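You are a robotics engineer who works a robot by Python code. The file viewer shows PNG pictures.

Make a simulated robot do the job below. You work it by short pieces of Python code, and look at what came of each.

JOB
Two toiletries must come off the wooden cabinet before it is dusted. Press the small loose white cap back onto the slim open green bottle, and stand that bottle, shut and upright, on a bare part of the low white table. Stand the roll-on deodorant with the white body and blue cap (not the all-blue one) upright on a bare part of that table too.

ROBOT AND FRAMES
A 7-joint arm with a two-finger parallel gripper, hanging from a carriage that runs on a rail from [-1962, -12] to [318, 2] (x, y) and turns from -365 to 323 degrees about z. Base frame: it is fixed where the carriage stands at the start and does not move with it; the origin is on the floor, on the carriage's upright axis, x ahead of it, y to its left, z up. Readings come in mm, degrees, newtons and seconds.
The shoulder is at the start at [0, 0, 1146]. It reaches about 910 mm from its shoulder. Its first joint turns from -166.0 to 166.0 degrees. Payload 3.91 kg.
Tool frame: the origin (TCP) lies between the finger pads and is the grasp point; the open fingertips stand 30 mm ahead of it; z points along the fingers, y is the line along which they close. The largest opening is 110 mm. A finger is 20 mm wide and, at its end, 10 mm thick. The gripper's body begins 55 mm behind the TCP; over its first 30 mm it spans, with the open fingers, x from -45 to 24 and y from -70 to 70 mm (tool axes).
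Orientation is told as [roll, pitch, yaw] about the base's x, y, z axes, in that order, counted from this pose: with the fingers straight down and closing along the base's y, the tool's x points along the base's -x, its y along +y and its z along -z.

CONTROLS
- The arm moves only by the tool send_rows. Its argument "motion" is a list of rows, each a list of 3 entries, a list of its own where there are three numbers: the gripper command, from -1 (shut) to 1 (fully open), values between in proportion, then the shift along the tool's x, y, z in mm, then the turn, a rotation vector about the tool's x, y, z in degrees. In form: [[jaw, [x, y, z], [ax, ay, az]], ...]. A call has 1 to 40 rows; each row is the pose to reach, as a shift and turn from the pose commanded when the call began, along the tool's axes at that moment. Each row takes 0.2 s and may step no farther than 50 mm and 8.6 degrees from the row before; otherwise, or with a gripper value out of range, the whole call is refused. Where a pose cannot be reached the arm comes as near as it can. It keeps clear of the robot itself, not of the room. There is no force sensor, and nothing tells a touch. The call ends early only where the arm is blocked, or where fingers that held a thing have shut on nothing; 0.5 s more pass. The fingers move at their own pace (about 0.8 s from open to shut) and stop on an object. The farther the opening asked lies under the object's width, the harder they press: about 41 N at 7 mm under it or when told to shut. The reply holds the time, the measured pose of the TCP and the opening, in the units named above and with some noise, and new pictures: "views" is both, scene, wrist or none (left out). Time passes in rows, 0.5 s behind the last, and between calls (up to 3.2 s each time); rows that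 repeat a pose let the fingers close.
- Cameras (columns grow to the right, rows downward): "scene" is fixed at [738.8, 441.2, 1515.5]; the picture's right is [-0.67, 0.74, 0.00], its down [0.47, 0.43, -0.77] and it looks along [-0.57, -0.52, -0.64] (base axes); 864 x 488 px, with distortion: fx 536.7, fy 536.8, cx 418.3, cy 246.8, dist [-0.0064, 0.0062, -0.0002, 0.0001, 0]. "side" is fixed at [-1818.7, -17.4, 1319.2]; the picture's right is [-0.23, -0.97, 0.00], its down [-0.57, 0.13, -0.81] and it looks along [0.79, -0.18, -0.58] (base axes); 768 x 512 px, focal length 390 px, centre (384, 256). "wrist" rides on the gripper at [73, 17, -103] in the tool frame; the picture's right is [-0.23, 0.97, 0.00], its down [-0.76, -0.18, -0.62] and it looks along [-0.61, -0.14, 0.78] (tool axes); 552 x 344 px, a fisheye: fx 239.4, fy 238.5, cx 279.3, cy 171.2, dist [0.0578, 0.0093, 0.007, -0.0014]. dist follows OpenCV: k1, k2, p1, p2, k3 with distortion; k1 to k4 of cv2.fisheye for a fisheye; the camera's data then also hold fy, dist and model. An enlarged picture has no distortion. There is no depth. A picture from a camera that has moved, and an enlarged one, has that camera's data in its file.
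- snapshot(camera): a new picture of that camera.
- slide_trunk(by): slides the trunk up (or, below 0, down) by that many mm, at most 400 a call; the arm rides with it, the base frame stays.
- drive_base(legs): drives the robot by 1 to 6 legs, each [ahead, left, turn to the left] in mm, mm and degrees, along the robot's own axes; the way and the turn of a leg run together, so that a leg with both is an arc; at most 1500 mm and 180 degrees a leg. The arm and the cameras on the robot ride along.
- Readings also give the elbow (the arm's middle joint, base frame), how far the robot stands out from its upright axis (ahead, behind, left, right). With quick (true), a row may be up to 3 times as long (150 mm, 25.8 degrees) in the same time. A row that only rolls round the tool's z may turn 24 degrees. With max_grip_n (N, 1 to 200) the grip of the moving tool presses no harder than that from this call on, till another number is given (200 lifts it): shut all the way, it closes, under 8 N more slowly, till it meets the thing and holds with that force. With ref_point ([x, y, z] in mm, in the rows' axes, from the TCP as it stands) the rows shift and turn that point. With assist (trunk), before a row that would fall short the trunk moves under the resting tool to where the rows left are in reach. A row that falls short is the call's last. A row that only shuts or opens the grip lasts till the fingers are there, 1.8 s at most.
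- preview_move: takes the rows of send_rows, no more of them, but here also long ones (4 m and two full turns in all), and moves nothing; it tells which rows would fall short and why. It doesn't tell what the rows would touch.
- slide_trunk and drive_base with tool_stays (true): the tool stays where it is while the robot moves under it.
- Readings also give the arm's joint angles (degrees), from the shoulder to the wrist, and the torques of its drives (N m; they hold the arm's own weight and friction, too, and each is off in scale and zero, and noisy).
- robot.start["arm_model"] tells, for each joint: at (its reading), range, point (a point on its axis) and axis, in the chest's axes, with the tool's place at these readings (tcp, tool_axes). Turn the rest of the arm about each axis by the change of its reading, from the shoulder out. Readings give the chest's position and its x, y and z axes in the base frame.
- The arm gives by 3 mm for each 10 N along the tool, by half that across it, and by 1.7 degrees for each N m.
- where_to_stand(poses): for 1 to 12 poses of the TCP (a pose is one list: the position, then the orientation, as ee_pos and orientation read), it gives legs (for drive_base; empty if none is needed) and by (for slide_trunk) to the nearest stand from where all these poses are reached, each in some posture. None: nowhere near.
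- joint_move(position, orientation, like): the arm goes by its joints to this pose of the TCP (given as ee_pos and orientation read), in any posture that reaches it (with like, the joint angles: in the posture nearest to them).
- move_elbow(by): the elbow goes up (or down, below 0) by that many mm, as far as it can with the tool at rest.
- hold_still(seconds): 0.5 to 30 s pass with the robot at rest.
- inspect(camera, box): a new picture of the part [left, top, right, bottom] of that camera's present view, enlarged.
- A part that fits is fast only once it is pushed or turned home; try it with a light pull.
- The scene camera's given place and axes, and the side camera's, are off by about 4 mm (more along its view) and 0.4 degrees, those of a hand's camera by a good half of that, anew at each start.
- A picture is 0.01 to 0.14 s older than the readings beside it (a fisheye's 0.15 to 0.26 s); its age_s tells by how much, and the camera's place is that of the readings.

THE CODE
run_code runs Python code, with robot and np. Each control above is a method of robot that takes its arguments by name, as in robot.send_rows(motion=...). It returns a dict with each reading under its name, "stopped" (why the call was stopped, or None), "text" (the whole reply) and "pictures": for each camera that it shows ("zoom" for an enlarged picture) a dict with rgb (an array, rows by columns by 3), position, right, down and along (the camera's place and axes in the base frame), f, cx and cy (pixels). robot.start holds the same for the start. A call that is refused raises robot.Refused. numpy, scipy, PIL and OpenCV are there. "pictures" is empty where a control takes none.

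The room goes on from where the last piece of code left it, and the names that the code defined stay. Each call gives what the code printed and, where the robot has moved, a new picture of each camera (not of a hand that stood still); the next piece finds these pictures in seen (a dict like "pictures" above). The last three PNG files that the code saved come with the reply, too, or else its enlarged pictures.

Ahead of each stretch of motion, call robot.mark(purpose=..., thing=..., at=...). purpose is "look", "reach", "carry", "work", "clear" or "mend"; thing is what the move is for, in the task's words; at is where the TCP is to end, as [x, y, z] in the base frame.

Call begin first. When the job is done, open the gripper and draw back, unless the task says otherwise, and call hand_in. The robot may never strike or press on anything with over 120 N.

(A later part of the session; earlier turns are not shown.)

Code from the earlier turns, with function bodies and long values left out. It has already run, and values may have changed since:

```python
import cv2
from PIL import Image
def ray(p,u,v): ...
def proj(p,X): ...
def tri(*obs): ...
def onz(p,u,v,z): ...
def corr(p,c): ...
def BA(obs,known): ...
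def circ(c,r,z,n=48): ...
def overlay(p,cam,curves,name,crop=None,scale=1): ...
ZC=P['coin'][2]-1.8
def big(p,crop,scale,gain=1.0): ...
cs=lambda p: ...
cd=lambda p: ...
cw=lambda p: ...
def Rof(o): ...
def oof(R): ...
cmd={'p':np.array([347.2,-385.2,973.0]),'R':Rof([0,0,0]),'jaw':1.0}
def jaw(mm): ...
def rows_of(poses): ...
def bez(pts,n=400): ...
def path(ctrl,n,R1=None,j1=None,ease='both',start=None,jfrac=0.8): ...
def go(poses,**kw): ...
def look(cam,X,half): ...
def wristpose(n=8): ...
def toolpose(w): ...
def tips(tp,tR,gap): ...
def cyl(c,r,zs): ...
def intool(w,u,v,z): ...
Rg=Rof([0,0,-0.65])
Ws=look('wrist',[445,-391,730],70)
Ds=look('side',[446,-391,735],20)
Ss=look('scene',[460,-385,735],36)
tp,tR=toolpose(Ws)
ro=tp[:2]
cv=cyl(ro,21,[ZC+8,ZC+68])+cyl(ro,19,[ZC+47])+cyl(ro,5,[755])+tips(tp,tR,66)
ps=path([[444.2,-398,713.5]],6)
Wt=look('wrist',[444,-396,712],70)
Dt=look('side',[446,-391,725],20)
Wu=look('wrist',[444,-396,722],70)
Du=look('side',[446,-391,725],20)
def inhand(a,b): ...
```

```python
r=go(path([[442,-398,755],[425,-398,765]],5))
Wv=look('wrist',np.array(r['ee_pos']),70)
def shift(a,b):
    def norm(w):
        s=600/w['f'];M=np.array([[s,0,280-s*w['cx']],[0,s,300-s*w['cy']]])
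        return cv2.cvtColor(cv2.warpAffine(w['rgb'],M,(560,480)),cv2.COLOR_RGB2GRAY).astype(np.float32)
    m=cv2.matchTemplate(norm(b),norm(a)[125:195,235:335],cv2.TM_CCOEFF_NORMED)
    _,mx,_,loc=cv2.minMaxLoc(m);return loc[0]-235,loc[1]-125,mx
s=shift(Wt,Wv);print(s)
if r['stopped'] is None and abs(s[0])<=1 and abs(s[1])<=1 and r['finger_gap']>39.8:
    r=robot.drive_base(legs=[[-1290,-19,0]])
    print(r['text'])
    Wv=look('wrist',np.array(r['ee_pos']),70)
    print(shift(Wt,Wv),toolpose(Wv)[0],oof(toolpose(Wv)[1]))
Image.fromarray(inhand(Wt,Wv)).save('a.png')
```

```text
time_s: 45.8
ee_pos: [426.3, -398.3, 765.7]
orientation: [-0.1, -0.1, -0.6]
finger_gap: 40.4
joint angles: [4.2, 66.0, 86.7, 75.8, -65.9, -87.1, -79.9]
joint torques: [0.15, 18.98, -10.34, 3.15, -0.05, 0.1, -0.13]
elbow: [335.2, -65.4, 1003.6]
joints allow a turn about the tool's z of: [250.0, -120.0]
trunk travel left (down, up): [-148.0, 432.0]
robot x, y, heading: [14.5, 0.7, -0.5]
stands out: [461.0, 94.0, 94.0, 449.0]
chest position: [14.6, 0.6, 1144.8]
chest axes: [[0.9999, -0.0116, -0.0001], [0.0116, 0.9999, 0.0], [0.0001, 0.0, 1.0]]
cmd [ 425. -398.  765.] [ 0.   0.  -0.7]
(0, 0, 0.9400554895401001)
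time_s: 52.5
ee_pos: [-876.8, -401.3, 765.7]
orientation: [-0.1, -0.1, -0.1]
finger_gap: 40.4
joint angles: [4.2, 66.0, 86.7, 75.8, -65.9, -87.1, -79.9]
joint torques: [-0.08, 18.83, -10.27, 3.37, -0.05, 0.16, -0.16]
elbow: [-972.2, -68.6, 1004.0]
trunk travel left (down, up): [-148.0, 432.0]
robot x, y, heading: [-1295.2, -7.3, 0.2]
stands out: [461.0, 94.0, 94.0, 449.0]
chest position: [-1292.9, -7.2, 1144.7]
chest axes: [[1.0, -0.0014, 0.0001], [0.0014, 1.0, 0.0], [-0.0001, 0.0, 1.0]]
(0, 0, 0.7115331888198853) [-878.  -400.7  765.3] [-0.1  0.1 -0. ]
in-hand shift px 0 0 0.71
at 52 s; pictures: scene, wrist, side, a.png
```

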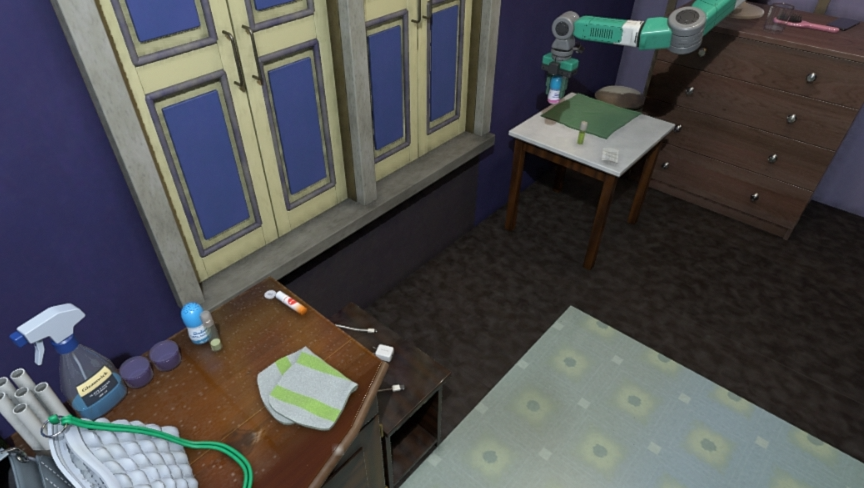

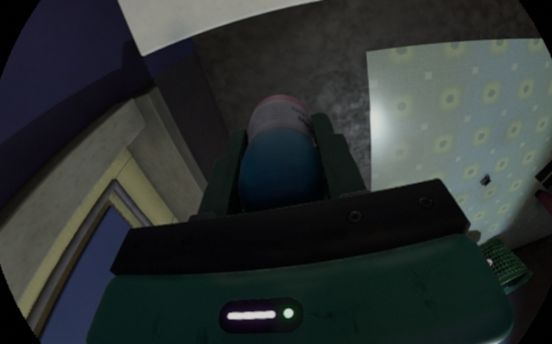

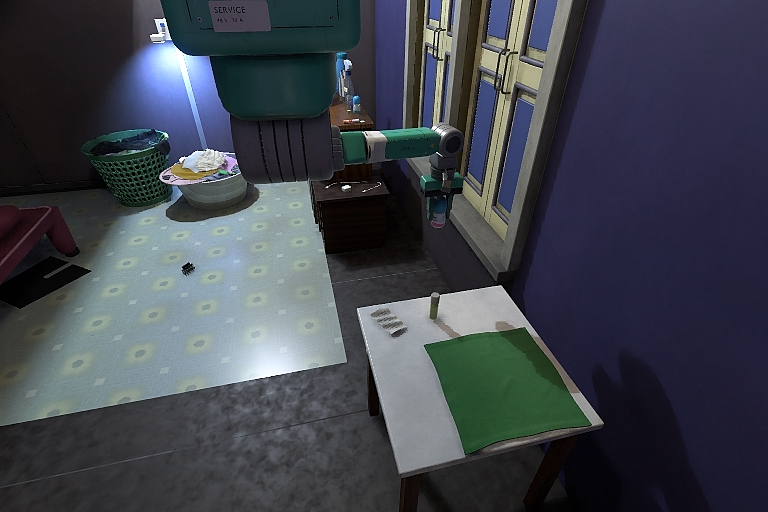

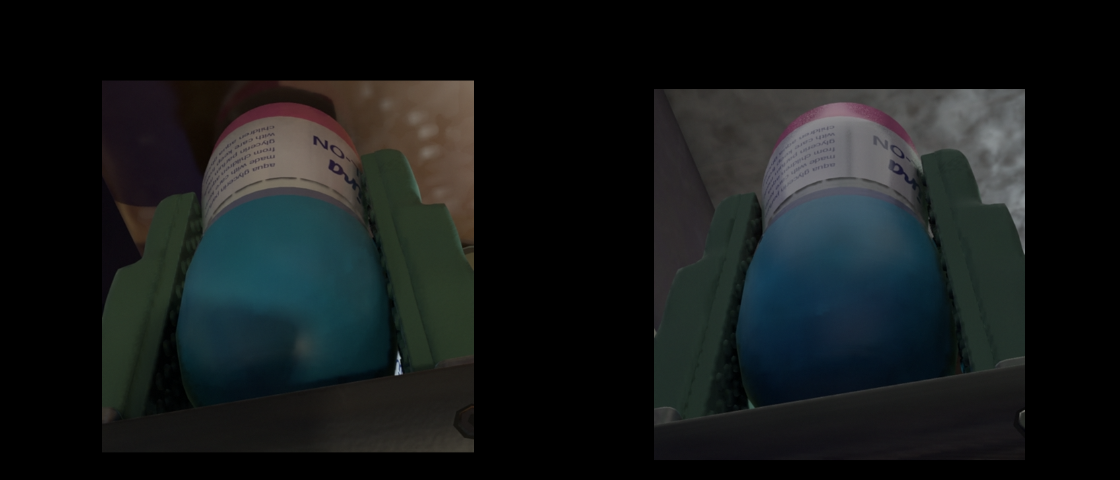

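```python
cmd['p']=np.array([-877.8,-401.0,765.0]);cmd['R']=Rof([0,0,-0.1]);Rq=cmd['R']
ps=path([[-1041,-480,715],[-1041,-480,566]],10)
ps+=[(-1,np.array([-1041,-480,z]),Rq) for z in (559,554.5,551.5)]
pv=robot.preview_move(motion=rows_of(ps))['text'];print(pv)
if pv.startswith('every row'):
    r=go(ps)
    X=np.array(r['ee_pos'])
    Ww=look('wrist',X+[0,0,-20],70);Dw=look('side',X+[0,0,-20],35);Sw=look('scene',X+[0,0,-10],22)
    print(toolpose(Ww)[0],oof(toolpose(Ww)[1]),shift(Wt,Ww))
```

```text
every row is in reach
time_s: 55.3
ee_pos: [-1040.7, -481.2, 552.8]
orientation: [0.0, -0.1, -0.1]
finger_gap: 40.4
joint angles: [29.8, 49.5, 90.0, 52.0, -56.1, -66.5, -89.0]
joint torques: [-0.57, 15.95, -6.79, 3.3, 0.09, 0.58, -0.19]
elbow: [-1075.6, -172.5, 914.3]
joints allow a turn about the tool's z of: [260.0, -90.0]
trunk travel left (down, up): [-148.0, 432.0]
robot x, y, heading: [-1295.4, -7.3, 0.2]
stands out: [317.0, 100.0, 97.0, 530.0]
chest position: [-1291.7, -5.6, 1146.5]
chest axes: [[1.0, -0.0014, 0.0], [0.0014, 1.0, -0.0001], [0.0, 0.0001, 1.0]]
cmd [-1041.   -480.    551.5] [ 0.   0.  -0.1]
[-1040.   -481.4   553.5] [ 0.1 -0.1 -0.1] (0, 0, 0.5425772666931152)
at 55 s; pictures: scene, wrist, side, 193_zoom.png, 195_zoom.png, 197_zoom.png
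```

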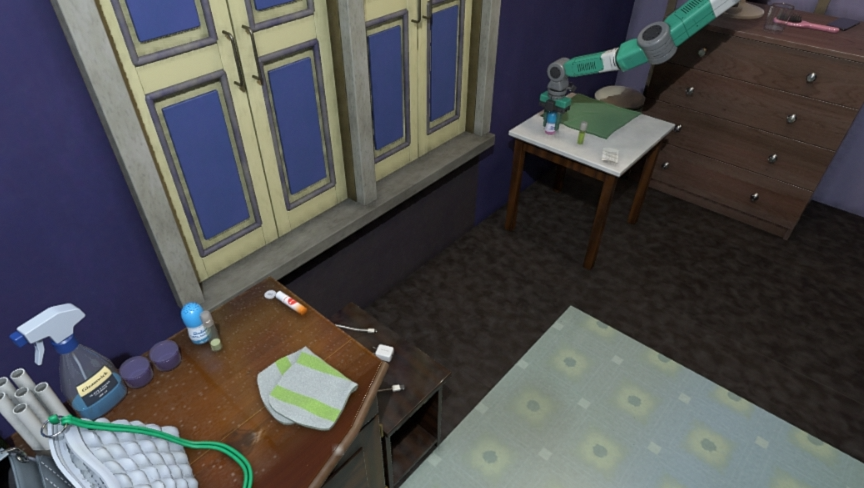

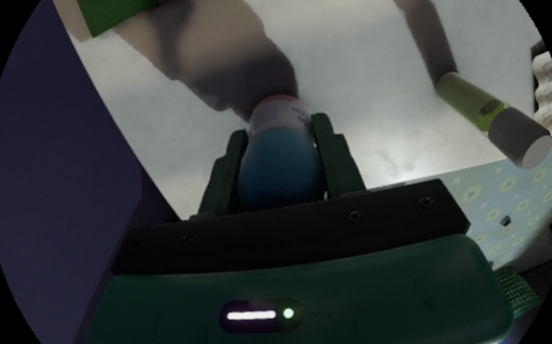

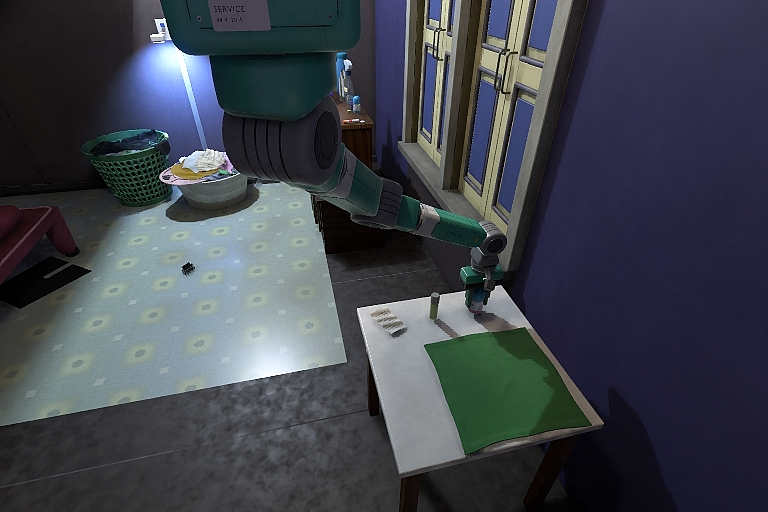

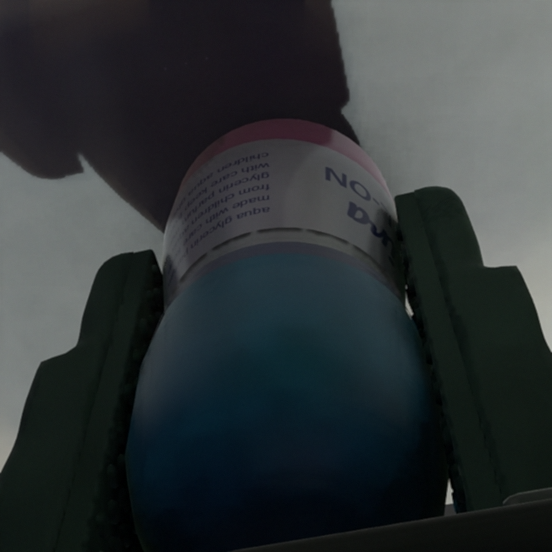

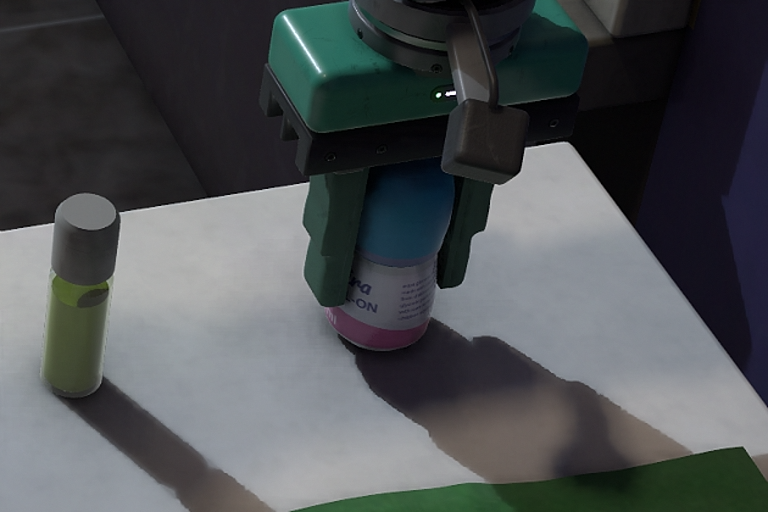

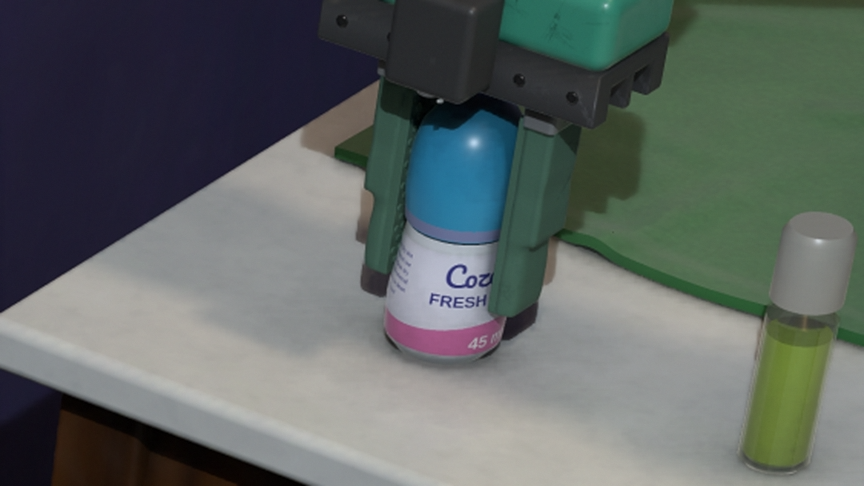

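```python
robot.mark(purpose='clear',thing='roll-on deodorant with the white body and blue cap',at=[-1020,-455,760])
p0=np.array([-1041,-480,552.0])
ps=[(jaw(70),p0,Rq)]
ps+=path([[-1041,-480,660],[-1041,-480,720],[-1020,-455,760]],9,j1=1.0,start={'p':p0,'R':Rq,'jaw':jaw(70)},jfrac=0.7)
r=go(ps)
Dx=look('side',[-1041,-415,545],40);Sx=look('scene',[-1041,-415,545],24)
Sy=robot.inspect(camera='scene',box=[160,270,320,430])['pictures']['zoom']
```

```text
time_s: 58.0
ee_pos: [-1018.7, -453.9, 760.3]
orientation: [-0.1, -0.1, -0.1]
finger_gap: 108.3
joint angles: [11.9, 61.8, 88.2, 88.4, -61.7, -90.8, -99.6]
joint torques: [-0.91, 16.19, -9.65, 4.18, 0.14, 0.06, -0.24]
elbow: [-995.0, -110.1, 978.9]
joints allow a turn about the tool's z of: [270.0, -100.0]
trunk travel left (down, up): [-148.0, 432.0]
robot x, y, heading: [-1295.4, -7.3, 0.2]
stands out: [375.0, 94.0, 94.0, 516.0]
chest position: [-1292.4, -8.3, 1145.8]
chest axes: [[1.0, -0.0015, 0.0], [0.0015, 1.0, -0.0001], [0.0, 0.0001, 1.0]]
cmd [-1020.  -455.   760.] [ 0.   0.  -0.1]
at 58 s; pictures: scene, wrist, side, 201_zoom.png, 203_zoom.png, 204_zoom.png
```

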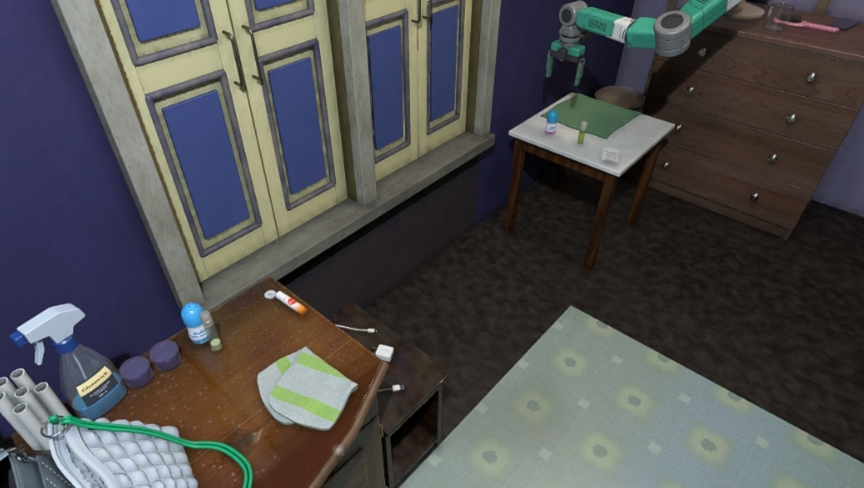

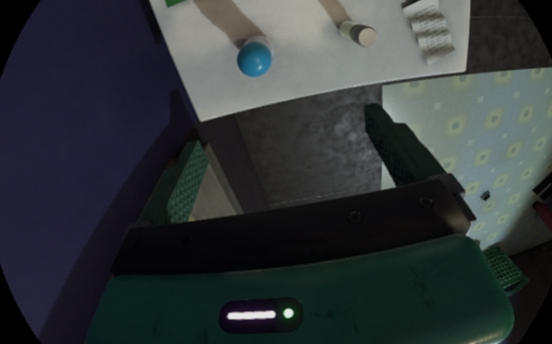

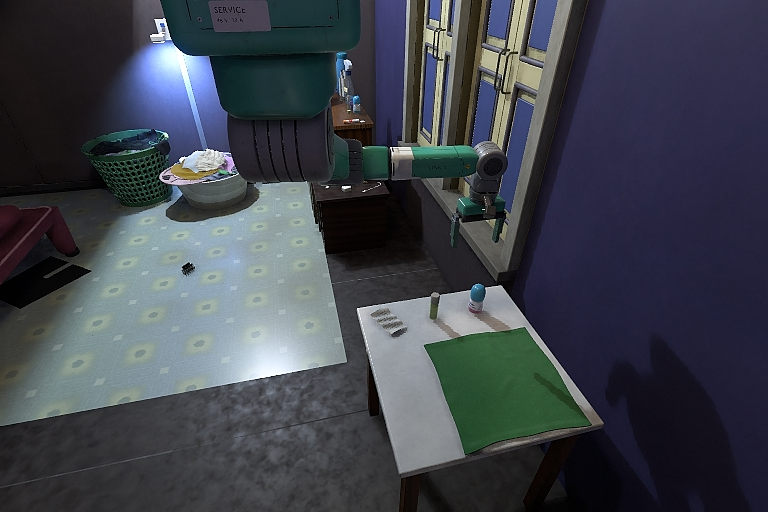

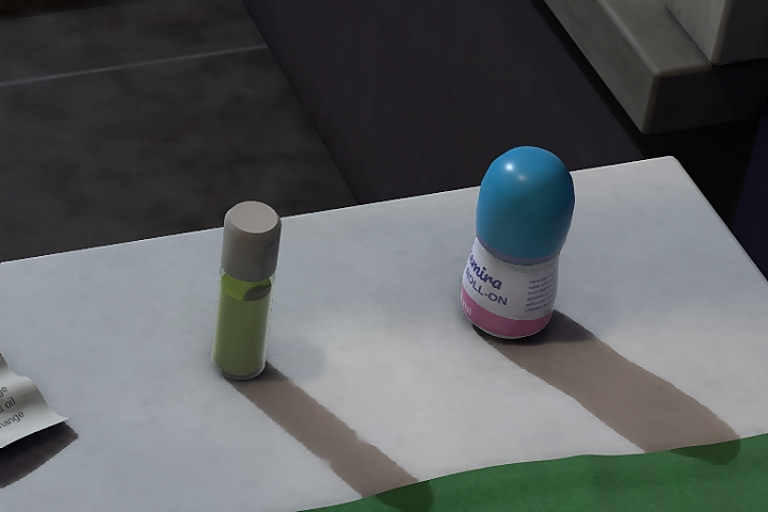

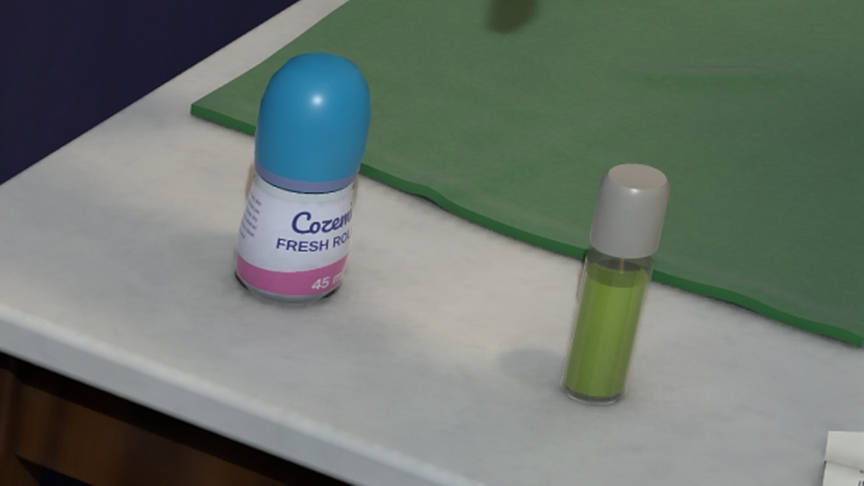

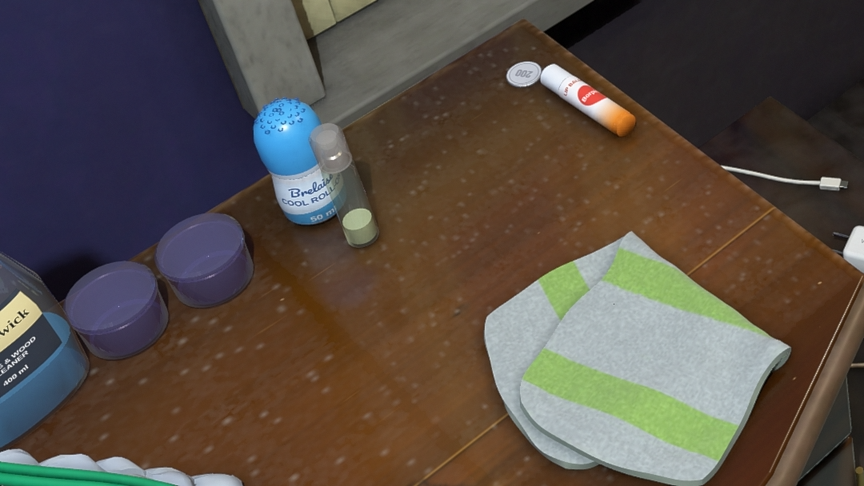

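Request:
hand_in()

```text
Handed in.
```

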